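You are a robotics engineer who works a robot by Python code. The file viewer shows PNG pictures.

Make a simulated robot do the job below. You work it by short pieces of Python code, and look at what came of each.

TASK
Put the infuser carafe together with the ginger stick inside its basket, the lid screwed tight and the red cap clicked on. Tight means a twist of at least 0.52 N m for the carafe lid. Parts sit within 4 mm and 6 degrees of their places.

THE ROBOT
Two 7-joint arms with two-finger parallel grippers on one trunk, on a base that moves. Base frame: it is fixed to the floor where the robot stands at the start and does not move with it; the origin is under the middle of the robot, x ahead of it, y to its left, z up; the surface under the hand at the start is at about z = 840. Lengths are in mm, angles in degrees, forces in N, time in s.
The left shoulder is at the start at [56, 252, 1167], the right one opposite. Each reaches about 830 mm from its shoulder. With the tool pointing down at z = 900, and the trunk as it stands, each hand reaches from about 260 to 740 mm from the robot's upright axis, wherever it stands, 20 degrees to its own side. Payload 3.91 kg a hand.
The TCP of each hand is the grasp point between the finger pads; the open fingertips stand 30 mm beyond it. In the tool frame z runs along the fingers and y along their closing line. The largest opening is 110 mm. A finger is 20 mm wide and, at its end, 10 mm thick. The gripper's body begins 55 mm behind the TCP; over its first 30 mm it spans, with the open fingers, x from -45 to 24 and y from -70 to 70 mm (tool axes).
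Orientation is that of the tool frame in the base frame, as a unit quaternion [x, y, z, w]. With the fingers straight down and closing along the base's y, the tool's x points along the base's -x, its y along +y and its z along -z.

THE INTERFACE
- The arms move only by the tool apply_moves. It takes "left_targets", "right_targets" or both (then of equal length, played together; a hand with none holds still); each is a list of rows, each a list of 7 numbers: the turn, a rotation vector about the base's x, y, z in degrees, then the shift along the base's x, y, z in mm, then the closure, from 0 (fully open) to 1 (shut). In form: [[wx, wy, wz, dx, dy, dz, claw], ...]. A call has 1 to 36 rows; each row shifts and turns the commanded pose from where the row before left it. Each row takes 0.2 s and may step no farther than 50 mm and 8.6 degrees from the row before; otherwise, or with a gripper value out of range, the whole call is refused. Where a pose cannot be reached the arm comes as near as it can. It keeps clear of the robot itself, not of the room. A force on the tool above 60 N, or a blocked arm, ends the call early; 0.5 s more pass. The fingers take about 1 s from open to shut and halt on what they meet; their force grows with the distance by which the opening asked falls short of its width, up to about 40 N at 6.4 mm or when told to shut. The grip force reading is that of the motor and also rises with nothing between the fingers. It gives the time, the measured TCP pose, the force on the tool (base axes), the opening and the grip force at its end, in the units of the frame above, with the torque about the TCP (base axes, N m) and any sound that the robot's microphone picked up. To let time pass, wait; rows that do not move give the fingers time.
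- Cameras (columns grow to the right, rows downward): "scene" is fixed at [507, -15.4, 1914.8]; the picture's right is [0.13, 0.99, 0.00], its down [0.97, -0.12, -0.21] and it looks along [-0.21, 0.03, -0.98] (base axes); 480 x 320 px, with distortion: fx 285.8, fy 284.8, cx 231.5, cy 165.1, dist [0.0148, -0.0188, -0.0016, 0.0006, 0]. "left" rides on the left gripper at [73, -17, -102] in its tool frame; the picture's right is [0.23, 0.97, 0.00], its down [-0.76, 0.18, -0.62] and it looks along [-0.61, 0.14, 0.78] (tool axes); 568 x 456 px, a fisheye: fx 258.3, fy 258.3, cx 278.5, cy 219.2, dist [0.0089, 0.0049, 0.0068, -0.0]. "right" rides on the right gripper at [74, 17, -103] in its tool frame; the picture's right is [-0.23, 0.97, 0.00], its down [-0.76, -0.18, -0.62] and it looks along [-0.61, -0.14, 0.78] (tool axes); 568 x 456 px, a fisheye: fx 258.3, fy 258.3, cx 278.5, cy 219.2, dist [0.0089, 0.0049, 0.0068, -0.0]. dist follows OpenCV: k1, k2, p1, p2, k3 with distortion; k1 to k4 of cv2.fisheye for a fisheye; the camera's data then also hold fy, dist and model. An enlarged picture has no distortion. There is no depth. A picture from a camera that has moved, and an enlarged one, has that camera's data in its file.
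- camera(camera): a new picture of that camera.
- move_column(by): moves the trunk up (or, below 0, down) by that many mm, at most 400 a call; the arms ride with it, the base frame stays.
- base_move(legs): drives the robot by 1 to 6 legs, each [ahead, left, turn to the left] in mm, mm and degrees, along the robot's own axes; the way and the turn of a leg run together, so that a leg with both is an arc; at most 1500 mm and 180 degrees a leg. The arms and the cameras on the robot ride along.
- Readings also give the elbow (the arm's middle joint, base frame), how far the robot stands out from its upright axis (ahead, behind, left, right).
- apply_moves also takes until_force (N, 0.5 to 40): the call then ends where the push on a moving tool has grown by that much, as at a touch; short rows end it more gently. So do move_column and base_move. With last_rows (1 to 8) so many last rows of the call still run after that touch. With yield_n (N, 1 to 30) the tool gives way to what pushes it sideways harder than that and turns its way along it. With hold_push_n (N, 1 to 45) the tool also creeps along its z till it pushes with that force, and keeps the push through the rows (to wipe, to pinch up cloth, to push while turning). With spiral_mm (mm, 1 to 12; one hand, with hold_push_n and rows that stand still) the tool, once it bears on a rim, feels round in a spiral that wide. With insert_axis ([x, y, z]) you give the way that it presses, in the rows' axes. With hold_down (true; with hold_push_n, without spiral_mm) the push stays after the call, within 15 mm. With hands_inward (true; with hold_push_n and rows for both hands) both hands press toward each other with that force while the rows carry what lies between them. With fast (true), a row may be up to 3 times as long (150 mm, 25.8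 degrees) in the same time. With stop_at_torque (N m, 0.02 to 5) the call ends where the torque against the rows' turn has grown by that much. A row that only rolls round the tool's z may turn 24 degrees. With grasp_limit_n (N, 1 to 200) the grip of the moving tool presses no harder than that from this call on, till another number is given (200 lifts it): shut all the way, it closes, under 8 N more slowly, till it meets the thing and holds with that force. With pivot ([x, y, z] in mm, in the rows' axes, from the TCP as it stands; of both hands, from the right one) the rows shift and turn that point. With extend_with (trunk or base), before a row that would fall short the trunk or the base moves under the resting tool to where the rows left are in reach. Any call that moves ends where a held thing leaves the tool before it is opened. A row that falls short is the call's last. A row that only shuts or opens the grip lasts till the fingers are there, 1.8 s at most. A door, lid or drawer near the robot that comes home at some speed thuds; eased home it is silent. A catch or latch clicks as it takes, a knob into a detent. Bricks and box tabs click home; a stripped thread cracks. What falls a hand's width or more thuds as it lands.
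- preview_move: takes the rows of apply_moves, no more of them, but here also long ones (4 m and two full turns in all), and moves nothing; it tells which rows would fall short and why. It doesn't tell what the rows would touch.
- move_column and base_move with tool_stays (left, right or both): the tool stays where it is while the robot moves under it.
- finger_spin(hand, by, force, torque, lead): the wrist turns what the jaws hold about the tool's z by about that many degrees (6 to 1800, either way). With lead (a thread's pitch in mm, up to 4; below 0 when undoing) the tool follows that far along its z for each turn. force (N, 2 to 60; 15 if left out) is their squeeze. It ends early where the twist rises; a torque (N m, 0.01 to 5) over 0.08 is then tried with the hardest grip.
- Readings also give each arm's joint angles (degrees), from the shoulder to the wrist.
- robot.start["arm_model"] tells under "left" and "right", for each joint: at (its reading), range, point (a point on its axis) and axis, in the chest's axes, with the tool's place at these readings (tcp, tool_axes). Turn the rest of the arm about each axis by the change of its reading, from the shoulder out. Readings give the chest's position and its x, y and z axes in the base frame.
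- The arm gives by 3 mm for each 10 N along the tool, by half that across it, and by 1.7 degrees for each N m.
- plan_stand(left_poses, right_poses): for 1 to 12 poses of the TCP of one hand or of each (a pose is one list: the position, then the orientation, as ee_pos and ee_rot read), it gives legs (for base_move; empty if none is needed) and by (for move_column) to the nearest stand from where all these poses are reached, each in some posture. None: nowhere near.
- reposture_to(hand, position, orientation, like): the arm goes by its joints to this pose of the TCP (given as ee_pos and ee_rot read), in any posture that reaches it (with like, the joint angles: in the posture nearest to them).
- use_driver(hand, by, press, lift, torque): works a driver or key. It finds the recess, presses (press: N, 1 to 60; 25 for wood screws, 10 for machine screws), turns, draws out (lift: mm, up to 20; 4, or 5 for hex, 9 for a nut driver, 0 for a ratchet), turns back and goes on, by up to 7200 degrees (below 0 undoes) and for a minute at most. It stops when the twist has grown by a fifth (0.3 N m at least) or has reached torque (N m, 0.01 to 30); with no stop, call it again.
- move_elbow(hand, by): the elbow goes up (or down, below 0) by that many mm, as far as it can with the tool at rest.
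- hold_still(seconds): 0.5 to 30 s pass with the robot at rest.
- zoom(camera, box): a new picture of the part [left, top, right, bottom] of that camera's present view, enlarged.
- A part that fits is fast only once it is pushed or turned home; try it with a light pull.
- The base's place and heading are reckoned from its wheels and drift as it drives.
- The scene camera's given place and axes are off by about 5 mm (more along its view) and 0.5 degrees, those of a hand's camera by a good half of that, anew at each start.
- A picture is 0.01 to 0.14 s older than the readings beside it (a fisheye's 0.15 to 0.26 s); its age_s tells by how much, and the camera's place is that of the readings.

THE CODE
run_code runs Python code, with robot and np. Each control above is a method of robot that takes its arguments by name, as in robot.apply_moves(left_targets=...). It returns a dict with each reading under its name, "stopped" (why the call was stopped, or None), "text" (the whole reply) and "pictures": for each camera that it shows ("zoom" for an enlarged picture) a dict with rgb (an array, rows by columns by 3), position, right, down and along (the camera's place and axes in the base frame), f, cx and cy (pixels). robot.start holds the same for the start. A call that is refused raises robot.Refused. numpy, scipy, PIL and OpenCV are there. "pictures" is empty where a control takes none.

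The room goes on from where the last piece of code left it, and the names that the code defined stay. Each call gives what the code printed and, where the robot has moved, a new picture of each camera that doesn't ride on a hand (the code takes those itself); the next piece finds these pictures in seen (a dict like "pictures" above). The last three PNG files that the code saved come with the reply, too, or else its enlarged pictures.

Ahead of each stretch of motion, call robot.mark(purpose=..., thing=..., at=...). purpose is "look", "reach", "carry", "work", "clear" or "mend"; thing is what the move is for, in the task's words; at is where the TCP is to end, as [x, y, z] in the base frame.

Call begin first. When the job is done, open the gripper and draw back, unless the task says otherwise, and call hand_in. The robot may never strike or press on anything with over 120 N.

Request:
begin()

```text
The code runs in /workdir/runs/start0.
time_s: 0.0
left_ee_pos: [277.5, 111.4, 1211.2]
left_ee_rot: [0.0, 1.0, -0.001, 0.001]
left_force: [-0.8, 0.3, 0.2]
left_torque: [0.0, 0.01, -0.01]
left_grip_width: 109.7
left_finger_force: 0.0
left_joint angles: [145.0, 33.1, -73.5, 124.4, 131.3, -100.3, 99.2]
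left_elbow: [305.3, 410.6, 1324.3]
right_ee_pos: [405.4, -149.8, 1222.6]
right_ee_rot: [0.0, 1.0, 0.0, 0.001]
right_force: [0.2, -0.8, 0.9]
right_torque: [-0.02, -0.01, 0.03]
right_grip_width: 110.0
right_finger_force: 0.2
right_joint angles: [132.4, 33.6, -68.7, 104.6, -64.8, 115.2, -100.3]
right_elbow: [328.8, -415.3, 1271.1]
trunk travel left (down, up): [-428.0, 87.0]
robot x, y, heading: [-2.5, -0.2, -0.2]
stands out: [451.0, 280.0, 479.0, 486.0]
chest position: [38.8, -0.6, 1173.5]
chest axes: [[0.9153, 0.0, -0.4027], [0.0, 1.0, 0.0], [0.4027, 0.0, 0.9153]]
at 0 s; pictures: scene
```

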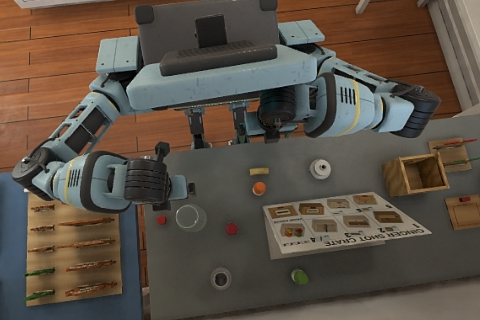

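```python
print(robot.start.keys())
from PIL import Image
import cv2
def sv(p,name):
    Image.fromarray(p['rgb']).save(name)
z=robot.zoom(camera='scene',box=[140,140,360,310]); print(z['text']); p=z['pictures']['zoom']; print({k:v for k,v in p.items() if k!='rgb'},p['rgb'].shape); sv(p,'z1.png')
for c in ['left','right']:
    r=robot.camera(camera=c); print(r['text']); sv(r['pictures'][c],c+'.png'); print({k:v for k,v in r['pictures'][c].items() if k!='rgb'})
print(robot.start['arm_model'])
```

```text
dict_keys(['stopped', 'text', 'time_s', 'left_ee_pos', 'left_ee_rot', 'left_force', 'left_torque', 'left_grip_width', 'left_finger_force', 'left_joint angles', 'left_elbow', 'right_ee_pos', 'right_ee_rot', 'right_force', 'right_torque', 'right_grip_width', 'right_finger_force', 'right_joint angles', 'right_elbow', 'trunk travel left (down, up)', 'robot x, y, heading', 'stands out', 'chest position', 'chest axes', 'pictures', 'arm_model'])
1.88 times; it has an f, cx and cy of its own
{'position': array([ 507. ,  -15.4, 1914.8]), 'right': array([0.1259, 0.992 , 0.    ]), 'down': array([ 0.9692, -0.123 , -0.2132]), 'along': array([-0.2115,  0.0268, -0.977 ]), 'f': 536.1, 'cx': 205.5, 'cy': 47.1, 'age_s': 0.124} (320, 480, 3)
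taken
{'position': array([ 203.6,   91.4, 1313.2]), 'right': array([-0.2293,  0.9734, -0.0015]), 'down': array([0.7599, 0.18  , 0.6247]), 'along': array([ 0.6083,  0.1421, -0.7809]), 'f': 258.3, 'cx': 278.5, 'cy': 219.2, 'fy': 258.3, 'dist': array([ 0.0089,  0.0049,  0.0068, -0.    ]), 'model': 'fisheye', 'age_s': 0.2}
taken
{'position': array([ 330.6, -132.2, 1325.5]), 'right': array([ 2.289e-01,  9.735e-01, -2.000e-04]), 'down': array([ 0.7601, -0.1786,  0.6248]), 'along': array([ 0.6081, -0.1431, -0.7808]), 'f': 258.3, 'cx': 278.5, 'cy': 219.2, 'fy': 258.3, 'dist': array([ 0.0089,  0.0049,  0.0068, -0.    ]), 'model': 'fisheye', 'age_s': 0.17}
{'left': {'at': [145.02, 33.12, -73.45, 124.39, 131.27, -100.28, 99.21], 'range': [[-66.0, 170.0], [-23.0, 147.0], [-147.0, 147.0], [2.0, 144.0], [-164.0, 164.0], [-115.0, 115.0], [-172.0, 172.0]], 'point': [[20.0, 182.0, 0.0], [20.0, 252.0, 0.0], [67.9, 306.6, 68.5], [181.8, 409.8, 246.1], [173.6, 314.2, 283.1], [128.5, 111.4, 304.3], [150.7, 111.3, 254.0]], 'axis': [[0.0, -1.0, 0.0], [-0.8193, 0.0, 0.5733], [-0.4802, -0.5464, -0.6862], [0.8746, -0.2385, -0.4221], [0.216, 0.9711, -0.1013], [-0.9031, 0.1592, -0.3988], [-0.4037, 0.0014, 0.9149]], 'slides': [False, False, False, False, False, False, False], 'tcp': [205.2, 111.1, 130.5], 'tool_axes': [[-0.9149, -0.0008, -0.4037], [-0.0002, 1.0, -0.0016], [0.4037, -0.0014, -0.9149]]}, 'right': {'at': [132.41, 33.62, -68.71, 104.62, -64.78, 115.16, -100.29], 'range': [[-66.0, 170.0], [-23.0, 147.0], [-147.0, 147.0], [2.0, 144.0], [-164.0, 164.0], [-115.0, 115.0], [-172.0, 172.0]], 'point': [[20.0, -182.0, 0.0], [20.0, -252.0, 0.0], [81.4, -307.3, 56.1], [228.7, -413.0, 205.4], [245.2, -335.6, 271.0], [240.3, -149.6, 366.0], [262.5, -149.6, 315.6]], 'axis': [[0.0, -1.0, 0.0], [0.6745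, 0.0, -0.7383], [0.6148, -0.5536, 0.5617], [-0.7769, -0.3024, 0.5523], [-0.0236, 0.8905, 0.4544], [-0.9002, 0.1787, -0.3971], [0.4036, 0.0001, -0.915]], 'slides': [False, False, False, False, False, False, False], 'tcp': [317.0, -149.6, 192.1], 'tool_axes': [[-0.915, 0.0002, -0.4036], [0.0001, 1.0, 0.0001], [0.4036, 0.0001, -0.915]]}}
at 0 s; pictures: z1.png, left.png, right.png
```

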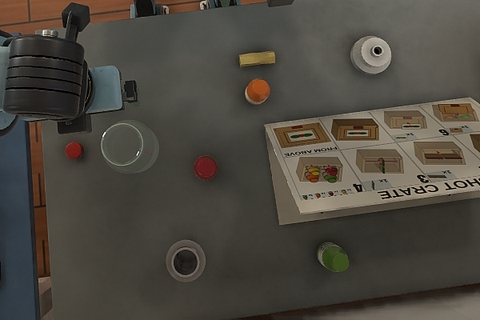

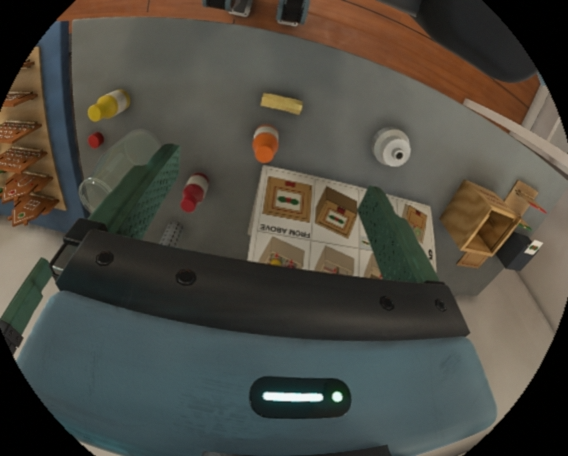

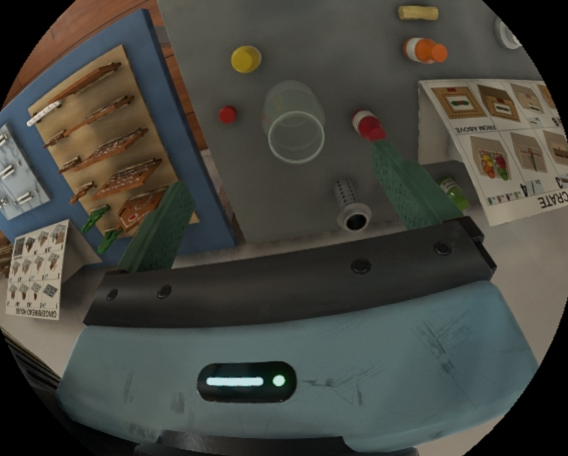

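```python
Z={}
def zm(cam,box,name):
    z=robot.zoom(camera=cam,box=box); p=z['pictures']['zoom']; Z[name]=p
    return p
def mosaic(names,fn,cols=2,sc=1):
    ims=[Z[n]['rgb'] for n in names]
    h=max(i.shape[0] for i in ims); w=max(i.shape[1] for i in ims)
    rows=(len(ims)+cols-1)//cols
    M=np.zeros((rows*h,cols*w,3),np.uint8)
    for k,i in enumerate(ims):
        M[(k//cols)*h:(k//cols)*h+i.shape[0],(k%cols)*w:(k%cols)*w+i.shape[1]]=i
    im=Image.fromarray(M)
    if sc!=1: im=im.resize((int(im.width*sc),int(im.height*sc)),Image.LANCZOS)
    im.save(fn)
zm('scene',[145,185,235,245],'s_car'); zm('scene',[185,250,265,303],'s_bas'); zm('scene',[220,150,300,203],'s_gin'); zm('scene',[280,143,360,196],'s_lid')
mosaic(['s_car','s_bas','s_gin','s_lid'],'a.png',sc=1.5)
zm('right',[235,70,355,170],'r_car'); zm('right',[305,165,400,241],'r_bas'); zm('right',[180,75,275,151],'r_cap'); zm('right',[375,0,470,76],'r_gin')
mosaic(['r_car','r_bas','r_cap','r_gin'],'b.png')
zm('left',[345,110,440,186],'l_lid'); zm('left',[235,75,330,151],'l_gin'); zm('left',[60,110,180,215],'l_car'); zm('right',[460,0,555,76],'r_lid')
mosaic(['l_lid','l_gin','l_car','r_lid'],'c.png')
for n in Z: print(n,Z[n]['rgb'].shape,{k:v for k,v in Z[n].items() if k!='rgb'})
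```

```text
s_car (320, 480, 3) {'position': array([ 507. ,  -15.4, 1914.8]), 'right': array([0.1259, 0.992 , 0.    ]), 'down': array([ 0.9692, -0.123 , -0.2132]), 'along': array([-0.2115,  0.0268, -0.977 ]), 'f': 1517.0, 'cx': 460.0, 'cy': -106.0, 'age_s': 0.124}
s_bas (320, 480, 3) {'position': array([ 507. ,  -15.4, 1914.8]), 'right': array([0.1259, 0.992 , 0.    ]), 'down': array([ 0.9692, -0.123 , -0.2132]), 'along': array([-0.2115,  0.0268, -0.977 ]), 'f': 1716.7, 'cx': 279.1, 'cy': -511.5, 'age_s': 0.124}
s_gin (320, 480, 3) {'position': array([ 507. ,  -15.4, 1914.8]), 'right': array([0.1259, 0.992 , 0.    ]), 'down': array([ 0.9692, -0.123 , -0.2132]), 'along': array([-0.2115,  0.0268, -0.977 ]), 'f': 1715.0, 'cx': 69.1, 'cy': 91.2, 'age_s': 0.124}
s_lid (320, 480, 3) {'position': array([ 507. ,  -15.4, 1914.8]), 'right': array([0.1259, 0.992 , 0.    ]), 'down': array([ 0.9692, -0.123 , -0.2132]), 'along': array([-0.2115,  0.0268, -0.977 ]), 'f': 1720.4, 'cx': -291.5, 'cy': 133.3, 'age_s': 0.124}
r_car (568, 568, 3) {'position': array([ 330.6, -132.2, 1325.5]), 'right': array([ 2.289e-01,  9.735e-01, -2.000e-04]), 'down': array([ 0.7601, -0.1786,  0.6248]), 'along': array([ 0.6081, -0.1431, -0.7808]), 'f': 1061.4, 'cx': 202.9, 'cy': 741.9, 'age_s': 0.17}
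r_bas (568, 568, 3) {'position': array([ 330.6, -132.2, 1325.5]), 'right': array([ 2.289e-01,  9.735e-01, -2.000e-04]), 'down': array([ 0.7601, -0.1786,  0.6248]), 'along': array([ 0.6081, -0.1431, -0.7808]), 'f': 1379.7, 'cx': -142.7, 'cy': 379.5, 'age_s': 0.17}
r_cap (568, 568, 3) {'position': array([ 330.6, -132.2, 1325.5]), 'right': array([ 2.289e-01,  9.735e-01, -2.000e-04]), 'down': array([ 0.7601, -0.1786,  0.6248]), 'along': array([ 0.6081, -0.1431, -0.7808]), 'f': 1304.8, 'cx': 585.8, 'cy': 888.8, 'age_s': 0.17}
r_gin (568, 568, 3) {'position': array([ 330.6, -132.2, 1325.5]), 'right': array([ 2.289e-01,  9.735e-01, -2.000e-04]), 'down': array([ 0.7601, -0.1786,  0.6248]), 'along': array([ 0.6081, -0.1431, -0.7808]), 'f': 678.1, 'cx': -297.3, 'cy': 999.4, 'age_s': 0.17}
l_lid (568, 568, 3) {'position': array([ 203.6,   91.4, 1313.2]), 'right': array([-0.2293,  0.9734, -0.0015]), 'down': array([0.7599, 0.18  , 0.6247]), 'along': array([ 0.6083,  0.1421, -0.7809]), 'f': 1123.4, 'cx': -297.5, 'cy': 650.7, 'age_s': 0.2}
l_gin (568, 568, 3) {'position': array([ 203.6,   91.4, 1313.2]), 'right': array([-0.2293,  0.9734, -0.0015]), 'down': array([0.7599, 0.18  , 0.6247]), 'along': array([ 0.6083,  0.1421, -0.7809]), 'f': 1369.8, 'cx': 259.2, 'cy': 901.0, 'age_s': 0.2}
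l_car (568, 568, 3) {'position': array([ 203.6,   91.4, 1313.2]), 'right': array([-0.2293,  0.9734, -0.0015]), 'down': array([0.7599, 0.18  , 0.6247]), 'along': array([ 0.6083,  0.1421, -0.7809]), 'f': 708.9, 'cx': 851.6, 'cy': 502.8, 'age_s': 0.2}
r_lid (568, 568, 3) {'position': array([ 330.6, -132.2, 1325.5]), 'right': array([ 2.289e-01,  9.735e-01, -2.000e-04]), 'down': array([ 0.7601, -0.1786,  0.6248]), 'along': array([ 0.6081, -0.1431, -0.7808]), 'f': 408.6, 'cx': -308.5, 'cy': 876.1, 'age_s': 0.17}
at 0 s; pictures: a.png, b.png, c.png
```

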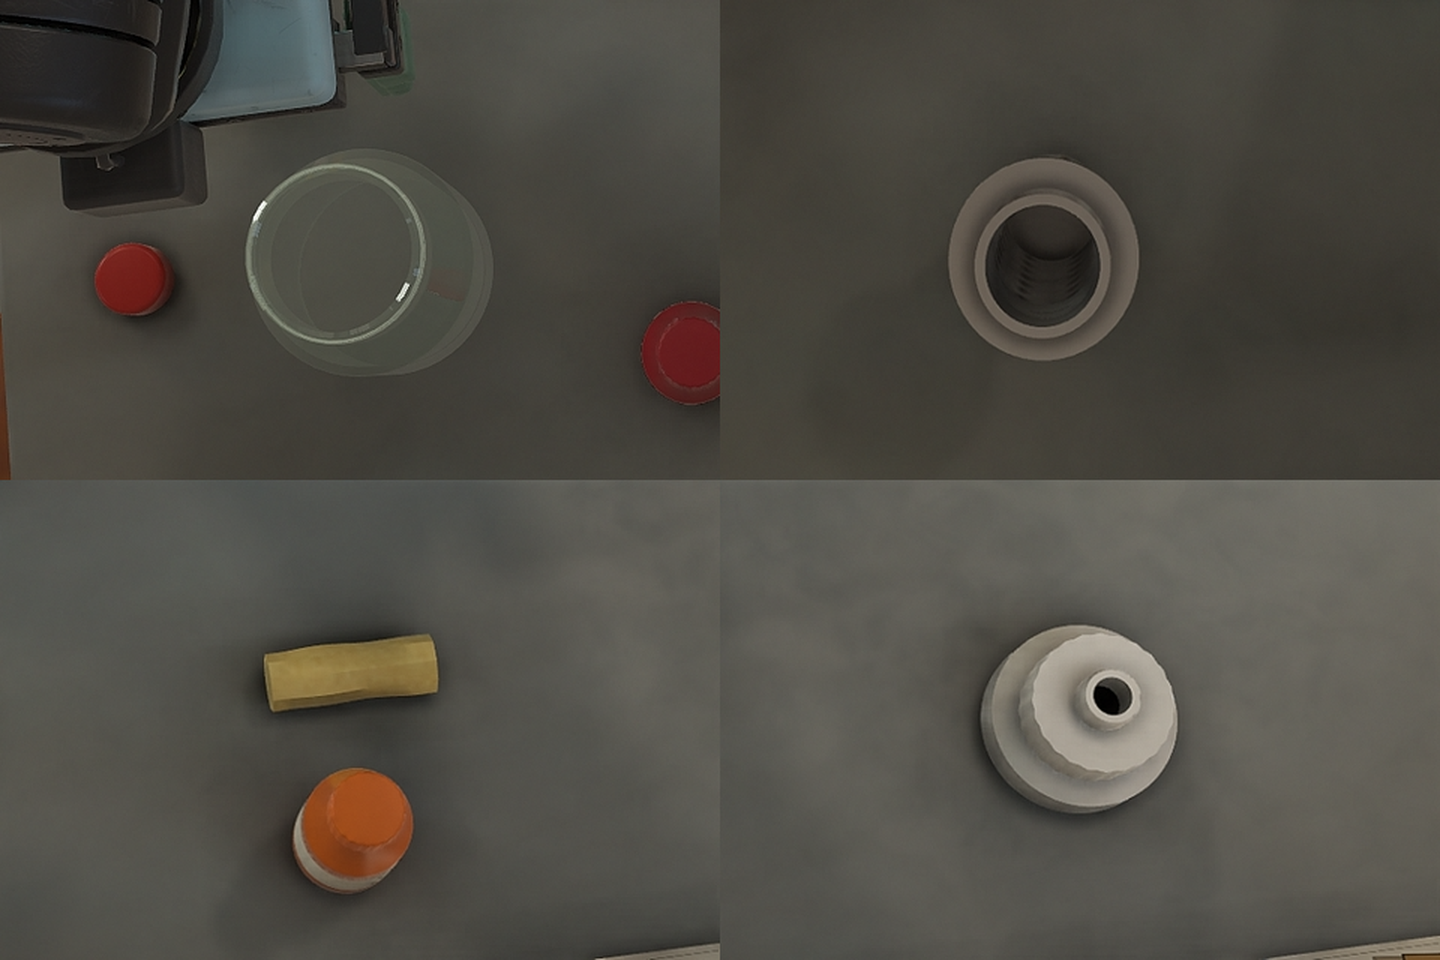

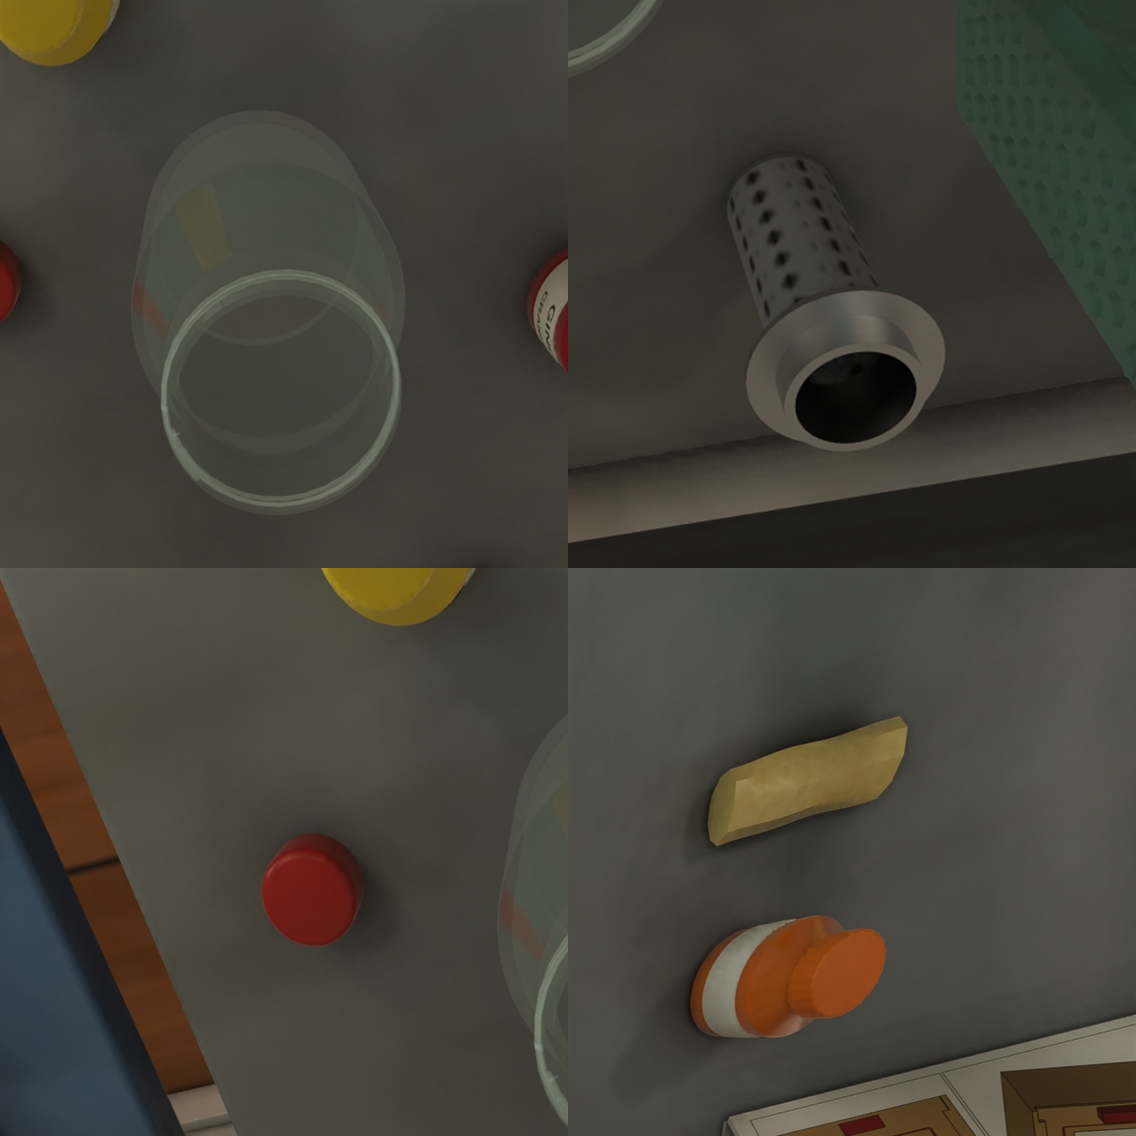

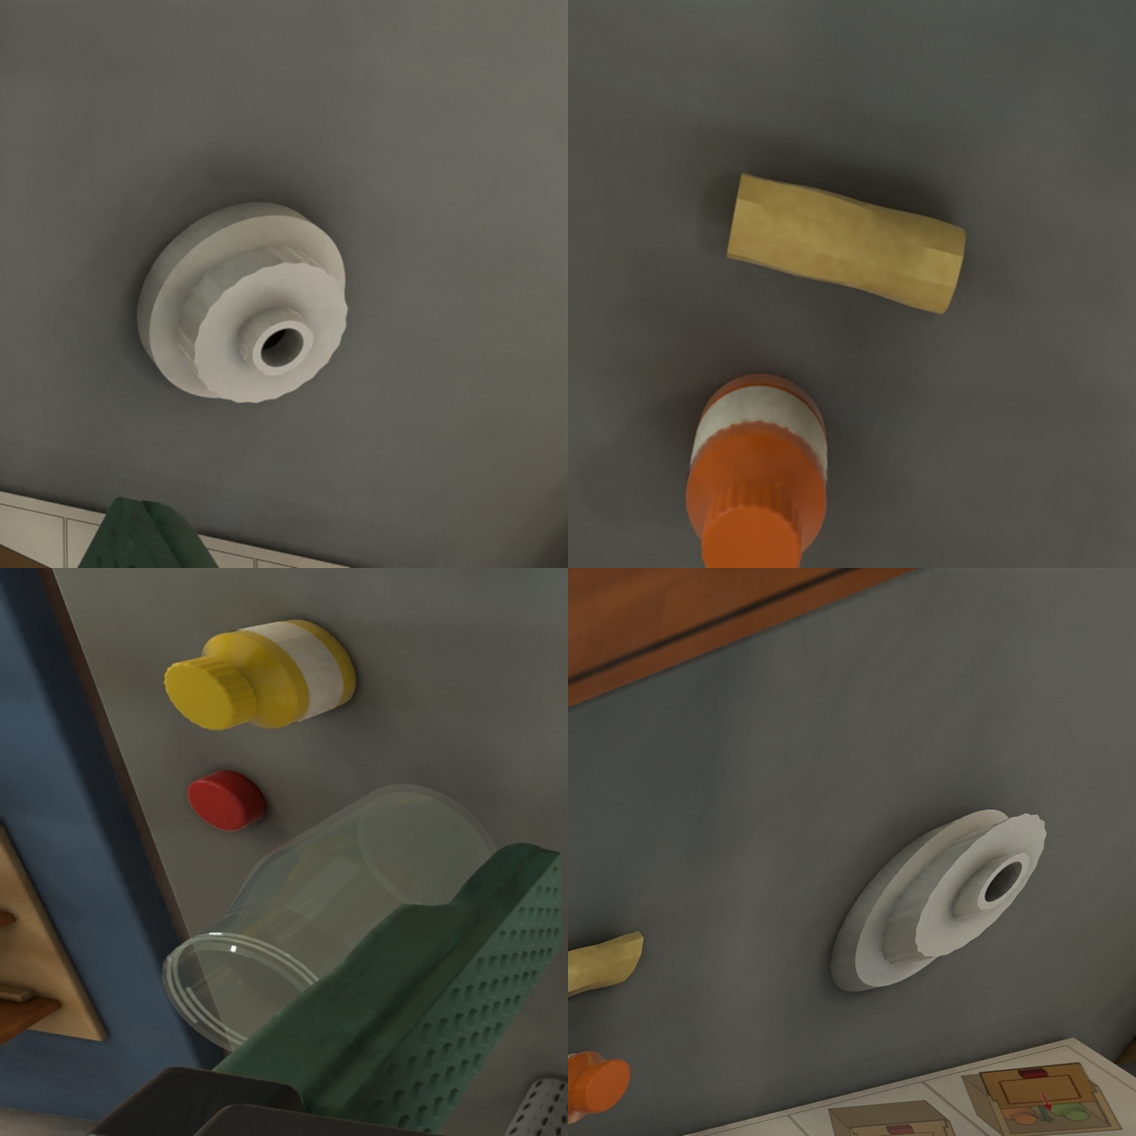

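```python
def ray(p,u,v):
    if p.get('model')=='fisheye':
        K=np.array([[p['f'],0,p['cx']],[0,p['fy'],p['cy']],[0,0,1.]])
        x,y=cv2.fisheye.undistortPoints(np.array([[[u,v]]],float),K,np.array(p['dist'],float))[0,0]
    elif 'dist' in p:
        K=np.array([[p['f'],0,p['cx']],[0,p['fy'],p['cy']],[0,0,1.]])
        x,y=cv2.undistortPoints(np.array([[[u,v]]],float),K,np.array(p['dist'],float))[0,0]
    else:
        x,y=(u-p['cx'])/p['f'],(v-p['cy'])/p['f']
    d=x*np.array(p['right'])+y*np.array(p['down'])+np.array(p['along'])
    return np.array(p['position'],float),d/np.linalg.norm(d)
def atz(p,u,v,z):
    o,d=ray(p,u,v); return o+d*(z-o[2])/d[2]
def tri(obs):
    A=np.zeros((3,3));b=np.zeros(3);R=[]
    for p,u,v in obs:
        o,d=ray(p,u,v);M=np.eye(3)-np.outer(d,d);A+=M;b+=M@o;R.append((o,M))
    X=np.linalg.solve(A,b)
    return X.round(1),[round(float(np.linalg.norm(M@(X-o))),1) for o,M in R]
def proj(p,X):
    X=np.atleast_2d(X)-np.array(p['position'])
    C=np.stack([X@np.array(p['right']),X@np.array(p['down']),X@np.array(p['along'])],1)
    if p.get('model')=='fisheye':
        K=np.array([[p['f'],0,p['cx']],[0,p['fy'],p['cy']],[0,0,1.]])
        return cv2.fisheye.projectPoints(C[None].astype(float),np.zeros(3),np.zeros(3),K,np.array(p['dist'],float))[0][0]
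    if 'dist' in p:
        K=np.array([[p['f'],0,p['cx']],[0,p['fy'],p['cy']],[0,0,1.]])
        return cv2.projectPoints(C.astype(float),np.zeros(3),np.zeros(3),K,np.array(p['dist'],float))[0][:,0]
    return np.stack([p['cx']+p['f']*C[:,0]/C[:,2],p['cy']+p['f']*C[:,1]/C[:,2]],1)
np.set_printoptions(suppress=True,precision=2)
print('carafe rim',tri([(Z['s_car'],335.5/1.5,254/1.5),(Z['r_car'],281,387)]))
print('basket top',tri([(Z['s_bas'],(1042.5-720)/1.5,266/1.5),(Z['r_bas'],856-568,397)]))
print('cap top',tri([(Z['s_car'],130/1.5,279/1.5),(Z['r_cap'],310,896-568),(Z['l_car'],217,803-568)]))
print('lid spout top',tri([(Z['s_lid'],(1112.5-720)/1.5,(696-480)/1.5),(Z['l_lid'],282,347),(Z['r_lid'],1003-568,881-568)]))
print('ginger',tri([(Z['s_gin'],352/1.5,(672-480)/1.5),(Z['l_gin'],846-568,243),(Z['r_gin'],810-568,780-568)]))
print('orange top',tri([(Z['s_gin'],367/1.5,(806-480)/1.5),(Z['l_gin'],751-568,548),(Z['r_gin'],848-568,972-568)]))
zm('scene',[255,180,445,270],'card'); Image.fromarray(Z['card']['rgb']).rotate(180).resize((1200,800),Image.LANCZOS).save('a.png')
S0=robot.camera(camera='scene')['pictures']['scene']; Image.fromarray(S0['rgb']).resize((1440,960),Image.LANCZOS).save('b.png')
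print({k:v for k,v in S0.items() if k!='rgb'})
R0=robot.camera(camera='right')['pictures']['right'];L0=robot.camera(camera='left')['pictures']['left']
Z['R0']=R0;Z['L0']=L0;mosaic(['L0','R0'],'c.png',cols=1,sc=1.7)
```

```text
carafe rim (array([ 455.1, -143.2, 1000.2]), [7.6, 7.6])
basket top (array([660.1, -62.9, 959.1]), [6.4, 6.4])
cap top (array([ 441.9, -263.3,  853. ]), [7.6, 10.1, 5.3])
lid spout top (array([329. , 346.1, 902.9]), [8.3, 3.4, 5.0])
ginger (array([307.1, 119.1, 862.9]), [10.2, 3.6, 7.2])
orange top (array([374.8, 107.2, 938.6]), [8.6, 2.1, 7.0])
{'position': array([ 507. ,  -15.4, 1914.8]), 'right': array([0.13, 0.99, 0.  ]), 'down': array([ 0.97, -0.12, -0.21]), 'along': array([-0.21,  0.03, -0.98]), 'f': 285.8, 'cx': 231.5, 'cy': 165.1, 'fy': 284.8, 'dist': array([ 0.01, -0.02, -0.  ,  0.  ,  0.  ]), 'model': 'radial', 'age_s': 0.124}
at 0 s; pictures: a.png, b.png, c.png
```

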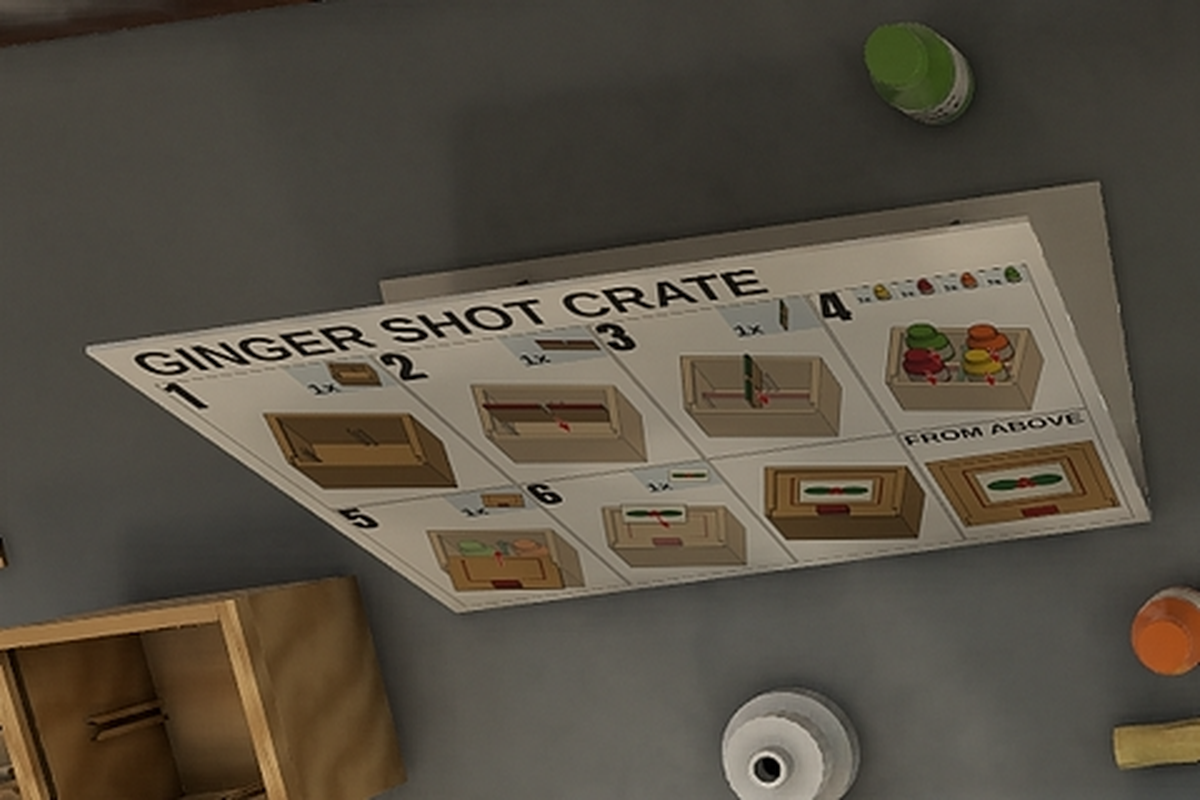

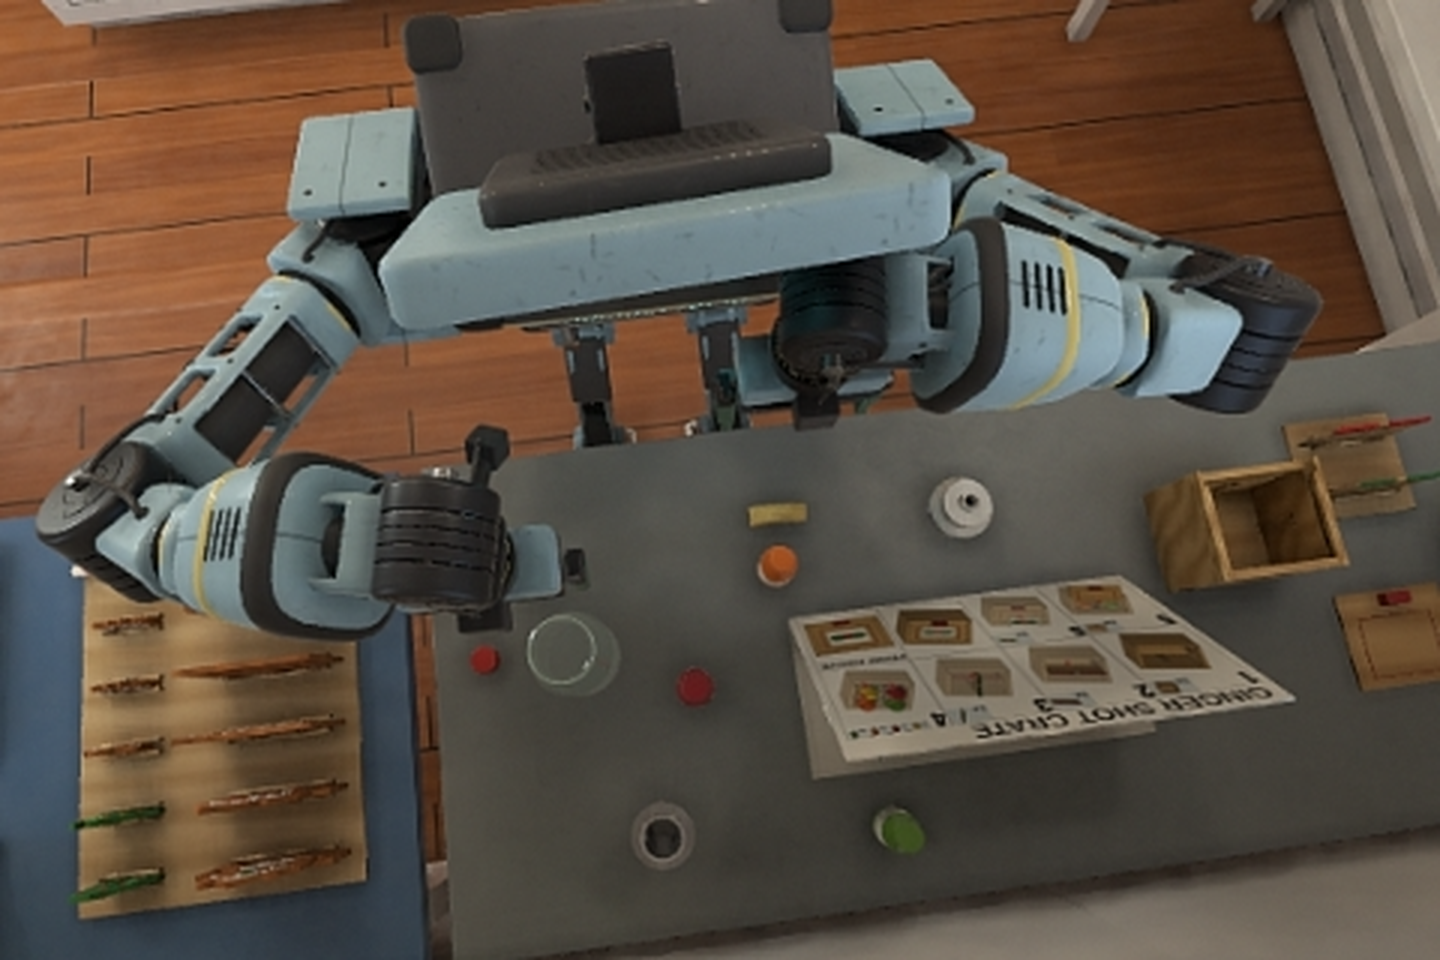

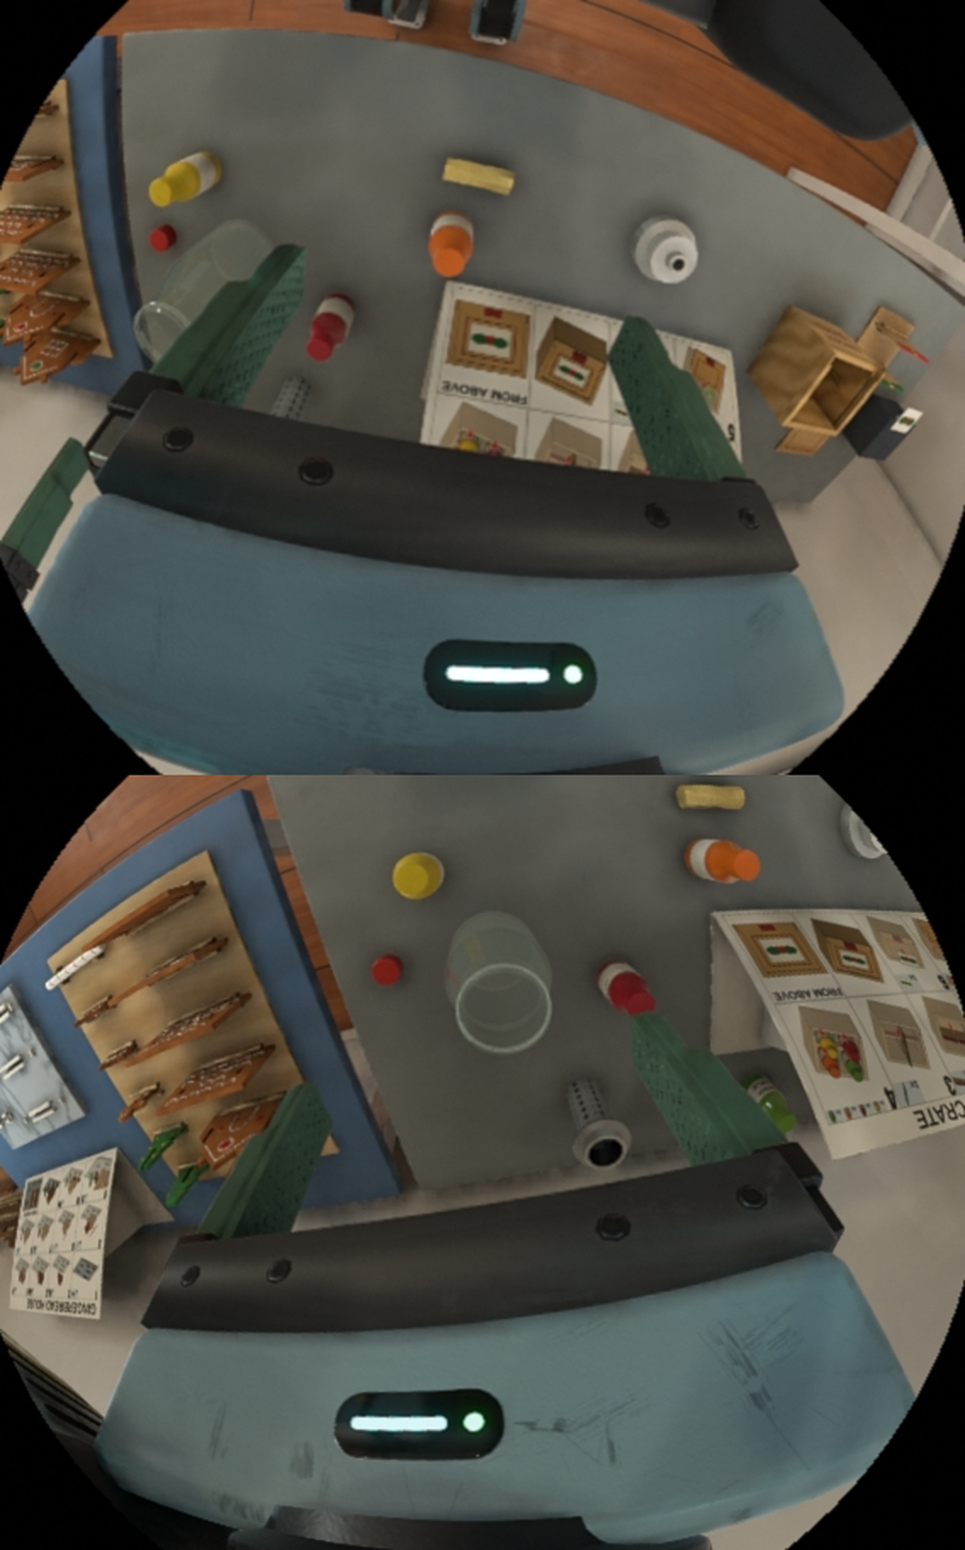

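```python
def zat(cam,X,half,name):
    p=robot.camera(camera=cam)['pictures'][cam]
    u,v=proj(p,np.array(X,float))[0]
    H,W=p['rgb'].shape[:2]
    hw=half*(1.5 if cam=='scene' else 1)
    u=np.clip(u,hw,W-hw);v=np.clip(v,half,H-half)
    return zm(cam,[int(round(u-hw)),int(round(v-half)),int(round(u+hw)),int(round(v+half))],name)
print(atz(S0,695/3,686/3,935),atz(R0,245,59,935),atz(S0,789/3,618/3,845),atz(S0,1120/3,576/3,845))
zat('scene',[495,0,900],27,'s_red');zat('left',[495,-10,900],47,'l_red');zat('right',[495,-10,900],47,'r_red');zat('right',[345,-205,900],47,'r_yel')
mosaic(['s_red','l_red','r_red','r_yel'],'a.png')
zat('scene',[470,150,860],27,'s_cd');zat('left',[470,150,860],47,'l_cd');zat('right',[470,150,860],47,'r_cd');zat('right',[600,150,1060],47,'r_cd2')
mosaic(['s_cd','l_cd','r_cd','r_cd2'],'b.png')
zm('scene',[0,190,150,310],'s_gb');zm('left',[0,40,90,240],'l_gb');zm('right',[20,40,200,260],'r_gb');zat('scene',[600,150,1060],27,'s_cd2')
mosaic(['s_gb','l_gb','r_gb','s_cd2'],'c.png')
```

```text
[511.76 -15.51 935.  ] [ 340.37 -183.41  935.  ] [444.99 110.34 845.  ] [445.27 527.37 845.  ]
at 0 s; pictures: a.png, b.png, c.png
```

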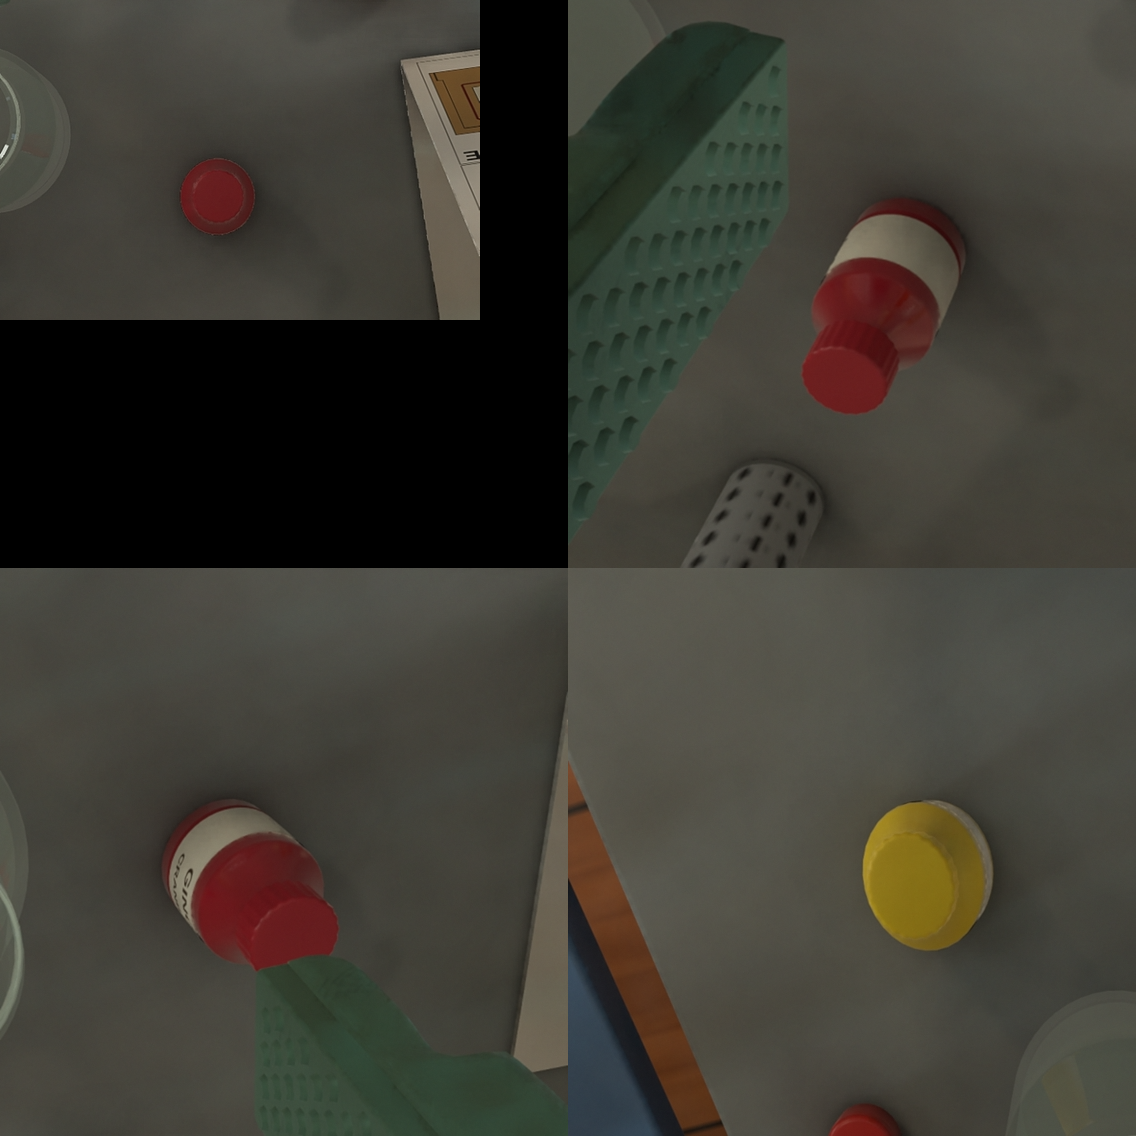

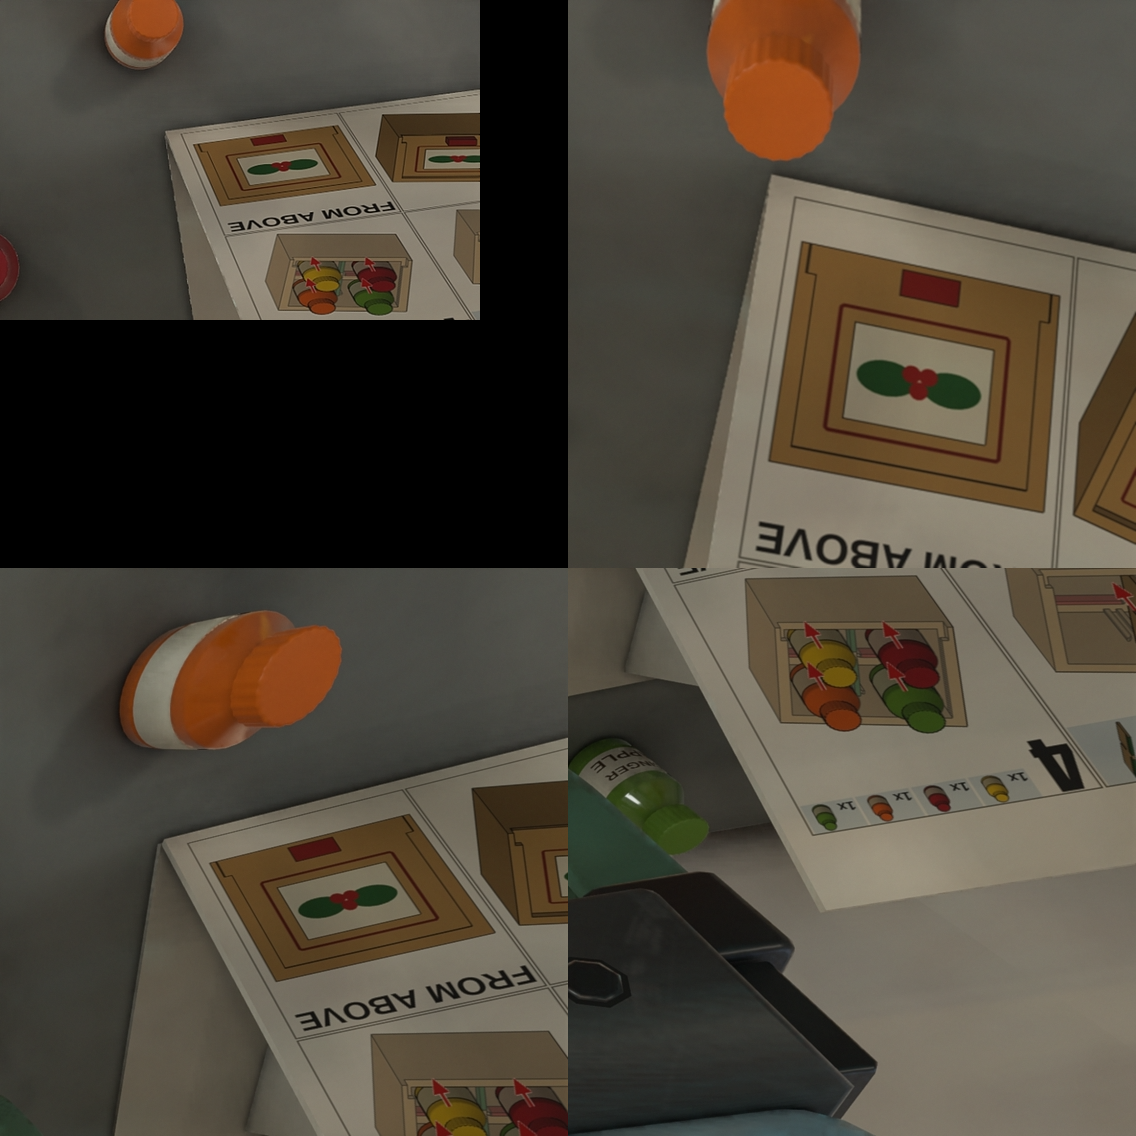

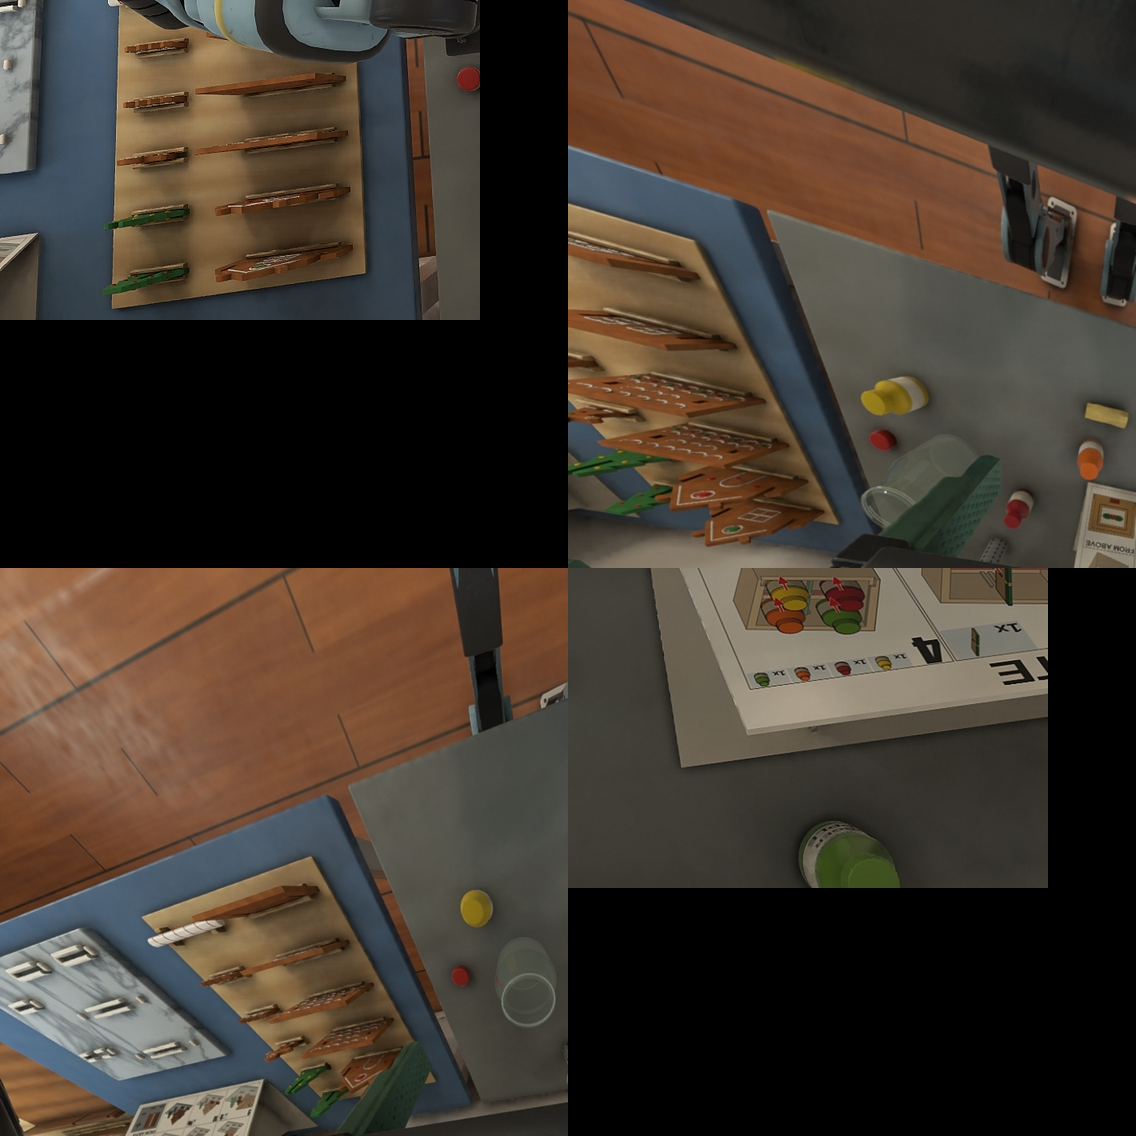

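```python
from scipy.optimize import least_squares
from scipy.spatial.transform import Rotation as Rot, Slerp
from scipy.ndimage import map_coordinates, gaussian_filter
COR={'s':np.zeros(6),'l':np.zeros(6),'r':np.zeros(6)}
def cc(name,cor=None):
    p=Z[name]; c=(cor or COR)[name[0].lower()]
    M=np.stack([p['right'],p['down'],p['along']],1)
    q=dict(p); q['position']=np.array(p['position'])+M@c[:3]
    M2=M@Rot.from_rotvec(np.radians(c[3:])).as_matrix()
    q['right'],q['down'],q['along']=M2[:,0],M2[:,1],M2[:,2]
    return q
PT={
'holly':[('s_cd',282,167),('l_cd',351.5,382),('r_cd',347.5,333)],
'pc1':[('s_cd',376,185),('l_cd',476,513),('r_cd',495.5,364)],
'pc2':[('s_cd',194,142.5),('l_cd',234,242),('r_cd',210,294.5)],
'cardcorner':[('s_cd',165,131),('l_cd',204,175),('r_cd',164,271)],
'red':[('s_red',217.5,196),('l_red',279,379),('r_red',296,367)],
'yel':[('l_car',199,130),('r_yel',343,318)],
'ora':[('s_gin',367/1.5,326/1.5),('l_cd',210,110),('r_cd',299,108)],
'fr':[('r_cd2',244.5,267),('s_cd2',181,121.5)],
'cardtop':[('r_cd2',256,343),('s_cd2',181,163)],
'tab':[('l_gb',200,211),('r_gb',349,218)],
'spout':[('s_lid',392.5/1.5,216/1.5),('l_lid',282,347),('r_lid',435,313)],
'cap':[('s_car',130/1.5,279/1.5),('r_cap',310,328),('l_car',217,235)],
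'bas':[('s_bas',322.5/1.5,266/1.5),('r_bas',288,397)],
}
def BA(PT,zfix={}):
    names=list(PT)
    X0=np.concatenate([tri([(cc(n),u,v) for n,u,v in PT[k]])[0] for k in names])
    def res(x):
        cor={'s':x[:6],'l':x[6:12],'r':x[12:18]}
        r=[x[:6]/[4,4,8,.4,.4,.4],x[6:12]/[2,2,3,.25,.25,.25],x[12:18]/[2,2,3,.25,.25,.25]]
        cs={}
        for i,k in enumerate(names):
            X=x[18+3*i:21+3*i]
            for n,u,v in PT[k]:
                if n not in cs: cs[n]=cc(n,cor)
                r.append((proj(cs[n],X)[0]-[u,v])/1.2)
            if k in zfix: r.append([(X[2]-zfix[k][0])/zfix[k][1]])
        return np.concatenate(r)
    s=least_squares(res,np.concatenate([COR['s'],COR['l'],COR['r'],X0]),loss='soft_l1')
    cov=np.linalg.inv(s.jac.T@s.jac);sd=np.sqrt(np.diag(cov))
    x=s.x;COR.update({'s':x[:6],'l':x[6:12],'r':x[12:18]})
    print(COR,s.cost,sd[:18])
    for i,k in enumerate(names): print(k,x[18+3*i:21+3*i],sd[18+3*i:21+3*i],tri([(cc(n),u,v) for n,u,v in PT[k]])[1])
BA(PT,{'tab':(840,4)})
print('rim',tri([(cc('s_car'),335.5/1.5,254/1.5),(cc('r_car'),281,387)]))
print('ginger',tri([(cc('s_gin'),352/1.5,(672-480)/1.5),(cc('l_gin'),846-568,243),(cc('r_gin'),810-568,780-568)]))
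print('gb',tri([(cc('s_gb'),317,75),(cc('l_gb'),690-568,416)]),tri([(cc('s_gb'),316,134),(cc('l_gb'),718-568,468)]),tri([(cc('r_gb'),311,857-568),(cc('l_gb'),695-568,240)]))
```

```text
{'s': array([ 1.72, -2.94,  2.59,  0.51,  0.38,  0.4 ]), 'l': array([ 0.84, -0.57,  2.1 ,  0.09,  0.27,  0.05]), 'r': array([-1.22,  1.41,  0.18, -0.18, -0.03, -0.07])} 9.125126100713906 [3.36 4.01 5.71 0.27 0.22 0.23 1.93 1.75 2.43 0.22 0.25 0.18 2.   1.99
 2.24 0.23 0.21 0.18]
holly [468.35 176.02 907.71] [3.15 2.88 4.36] [0.3, 0.4, 0.5]
pc1 [486.81 221.09 940.06] [3.22 3.1  4.12] [0.1, 0.2, 0.2]
pc2 [446.31 131.07 871.43] [3.09 2.72 4.61] [0.6, 0.2, 0.5]
cardcorner [435.11 117.69 850.67] [3.07 2.71 4.79] [0.1, 0.2, 0.2]
red [501.2   -6.84 938.42] [3.14 2.36 3.86] [0.7, 0.2, 0.7]
yel [ 344.2  -189.71  939.24] [2.54 2.7  3.72] [0.1, 0.1]
ora [372.07 110.82 939.12] [2.64 2.39 3.83] [0.2, 0.1, 0.3]
fr [ 568.22  126.24 1082.51] [3.32 2.57 3.11] [0.3, 0.3]
cardtop [ 584.77  118.3  1107.76] [3.38 2.53 2.96] [0.2, 0.2]
tab [ 182.73 -317.58  841.29] [3.08 3.78 3.73] [0.3, 0.3]
spout [326.58 353.67 897.73] [2.91 4.29 5.07] [0.1, 0.1, 0.2]
cap [ 435.45 -254.47  864.61] [3.04 3.28 4.87] [0.3, 0.4, 0.7]
bas [648.35 -61.49 972.75] [3.98 2.58 3.86] [0.0, 0.0]
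rim (array([ 446.9, -138.4, 1021.5]), [0.7, 0.7])
ginger (array([303.9, 123.6, 860.5]), [0.5, 1.0, 0.7])
gb (array([ 411.5, -421.5,  951.9]), [0.3, 0.3]) (array([ 482.8, -421.8,  961.3]), [0.5, 0.5]) (array([ 230.1, -415.2,  844.4]), [0.1, 0.1])
at 0 s; pictures: none, as the robot has not moved
```

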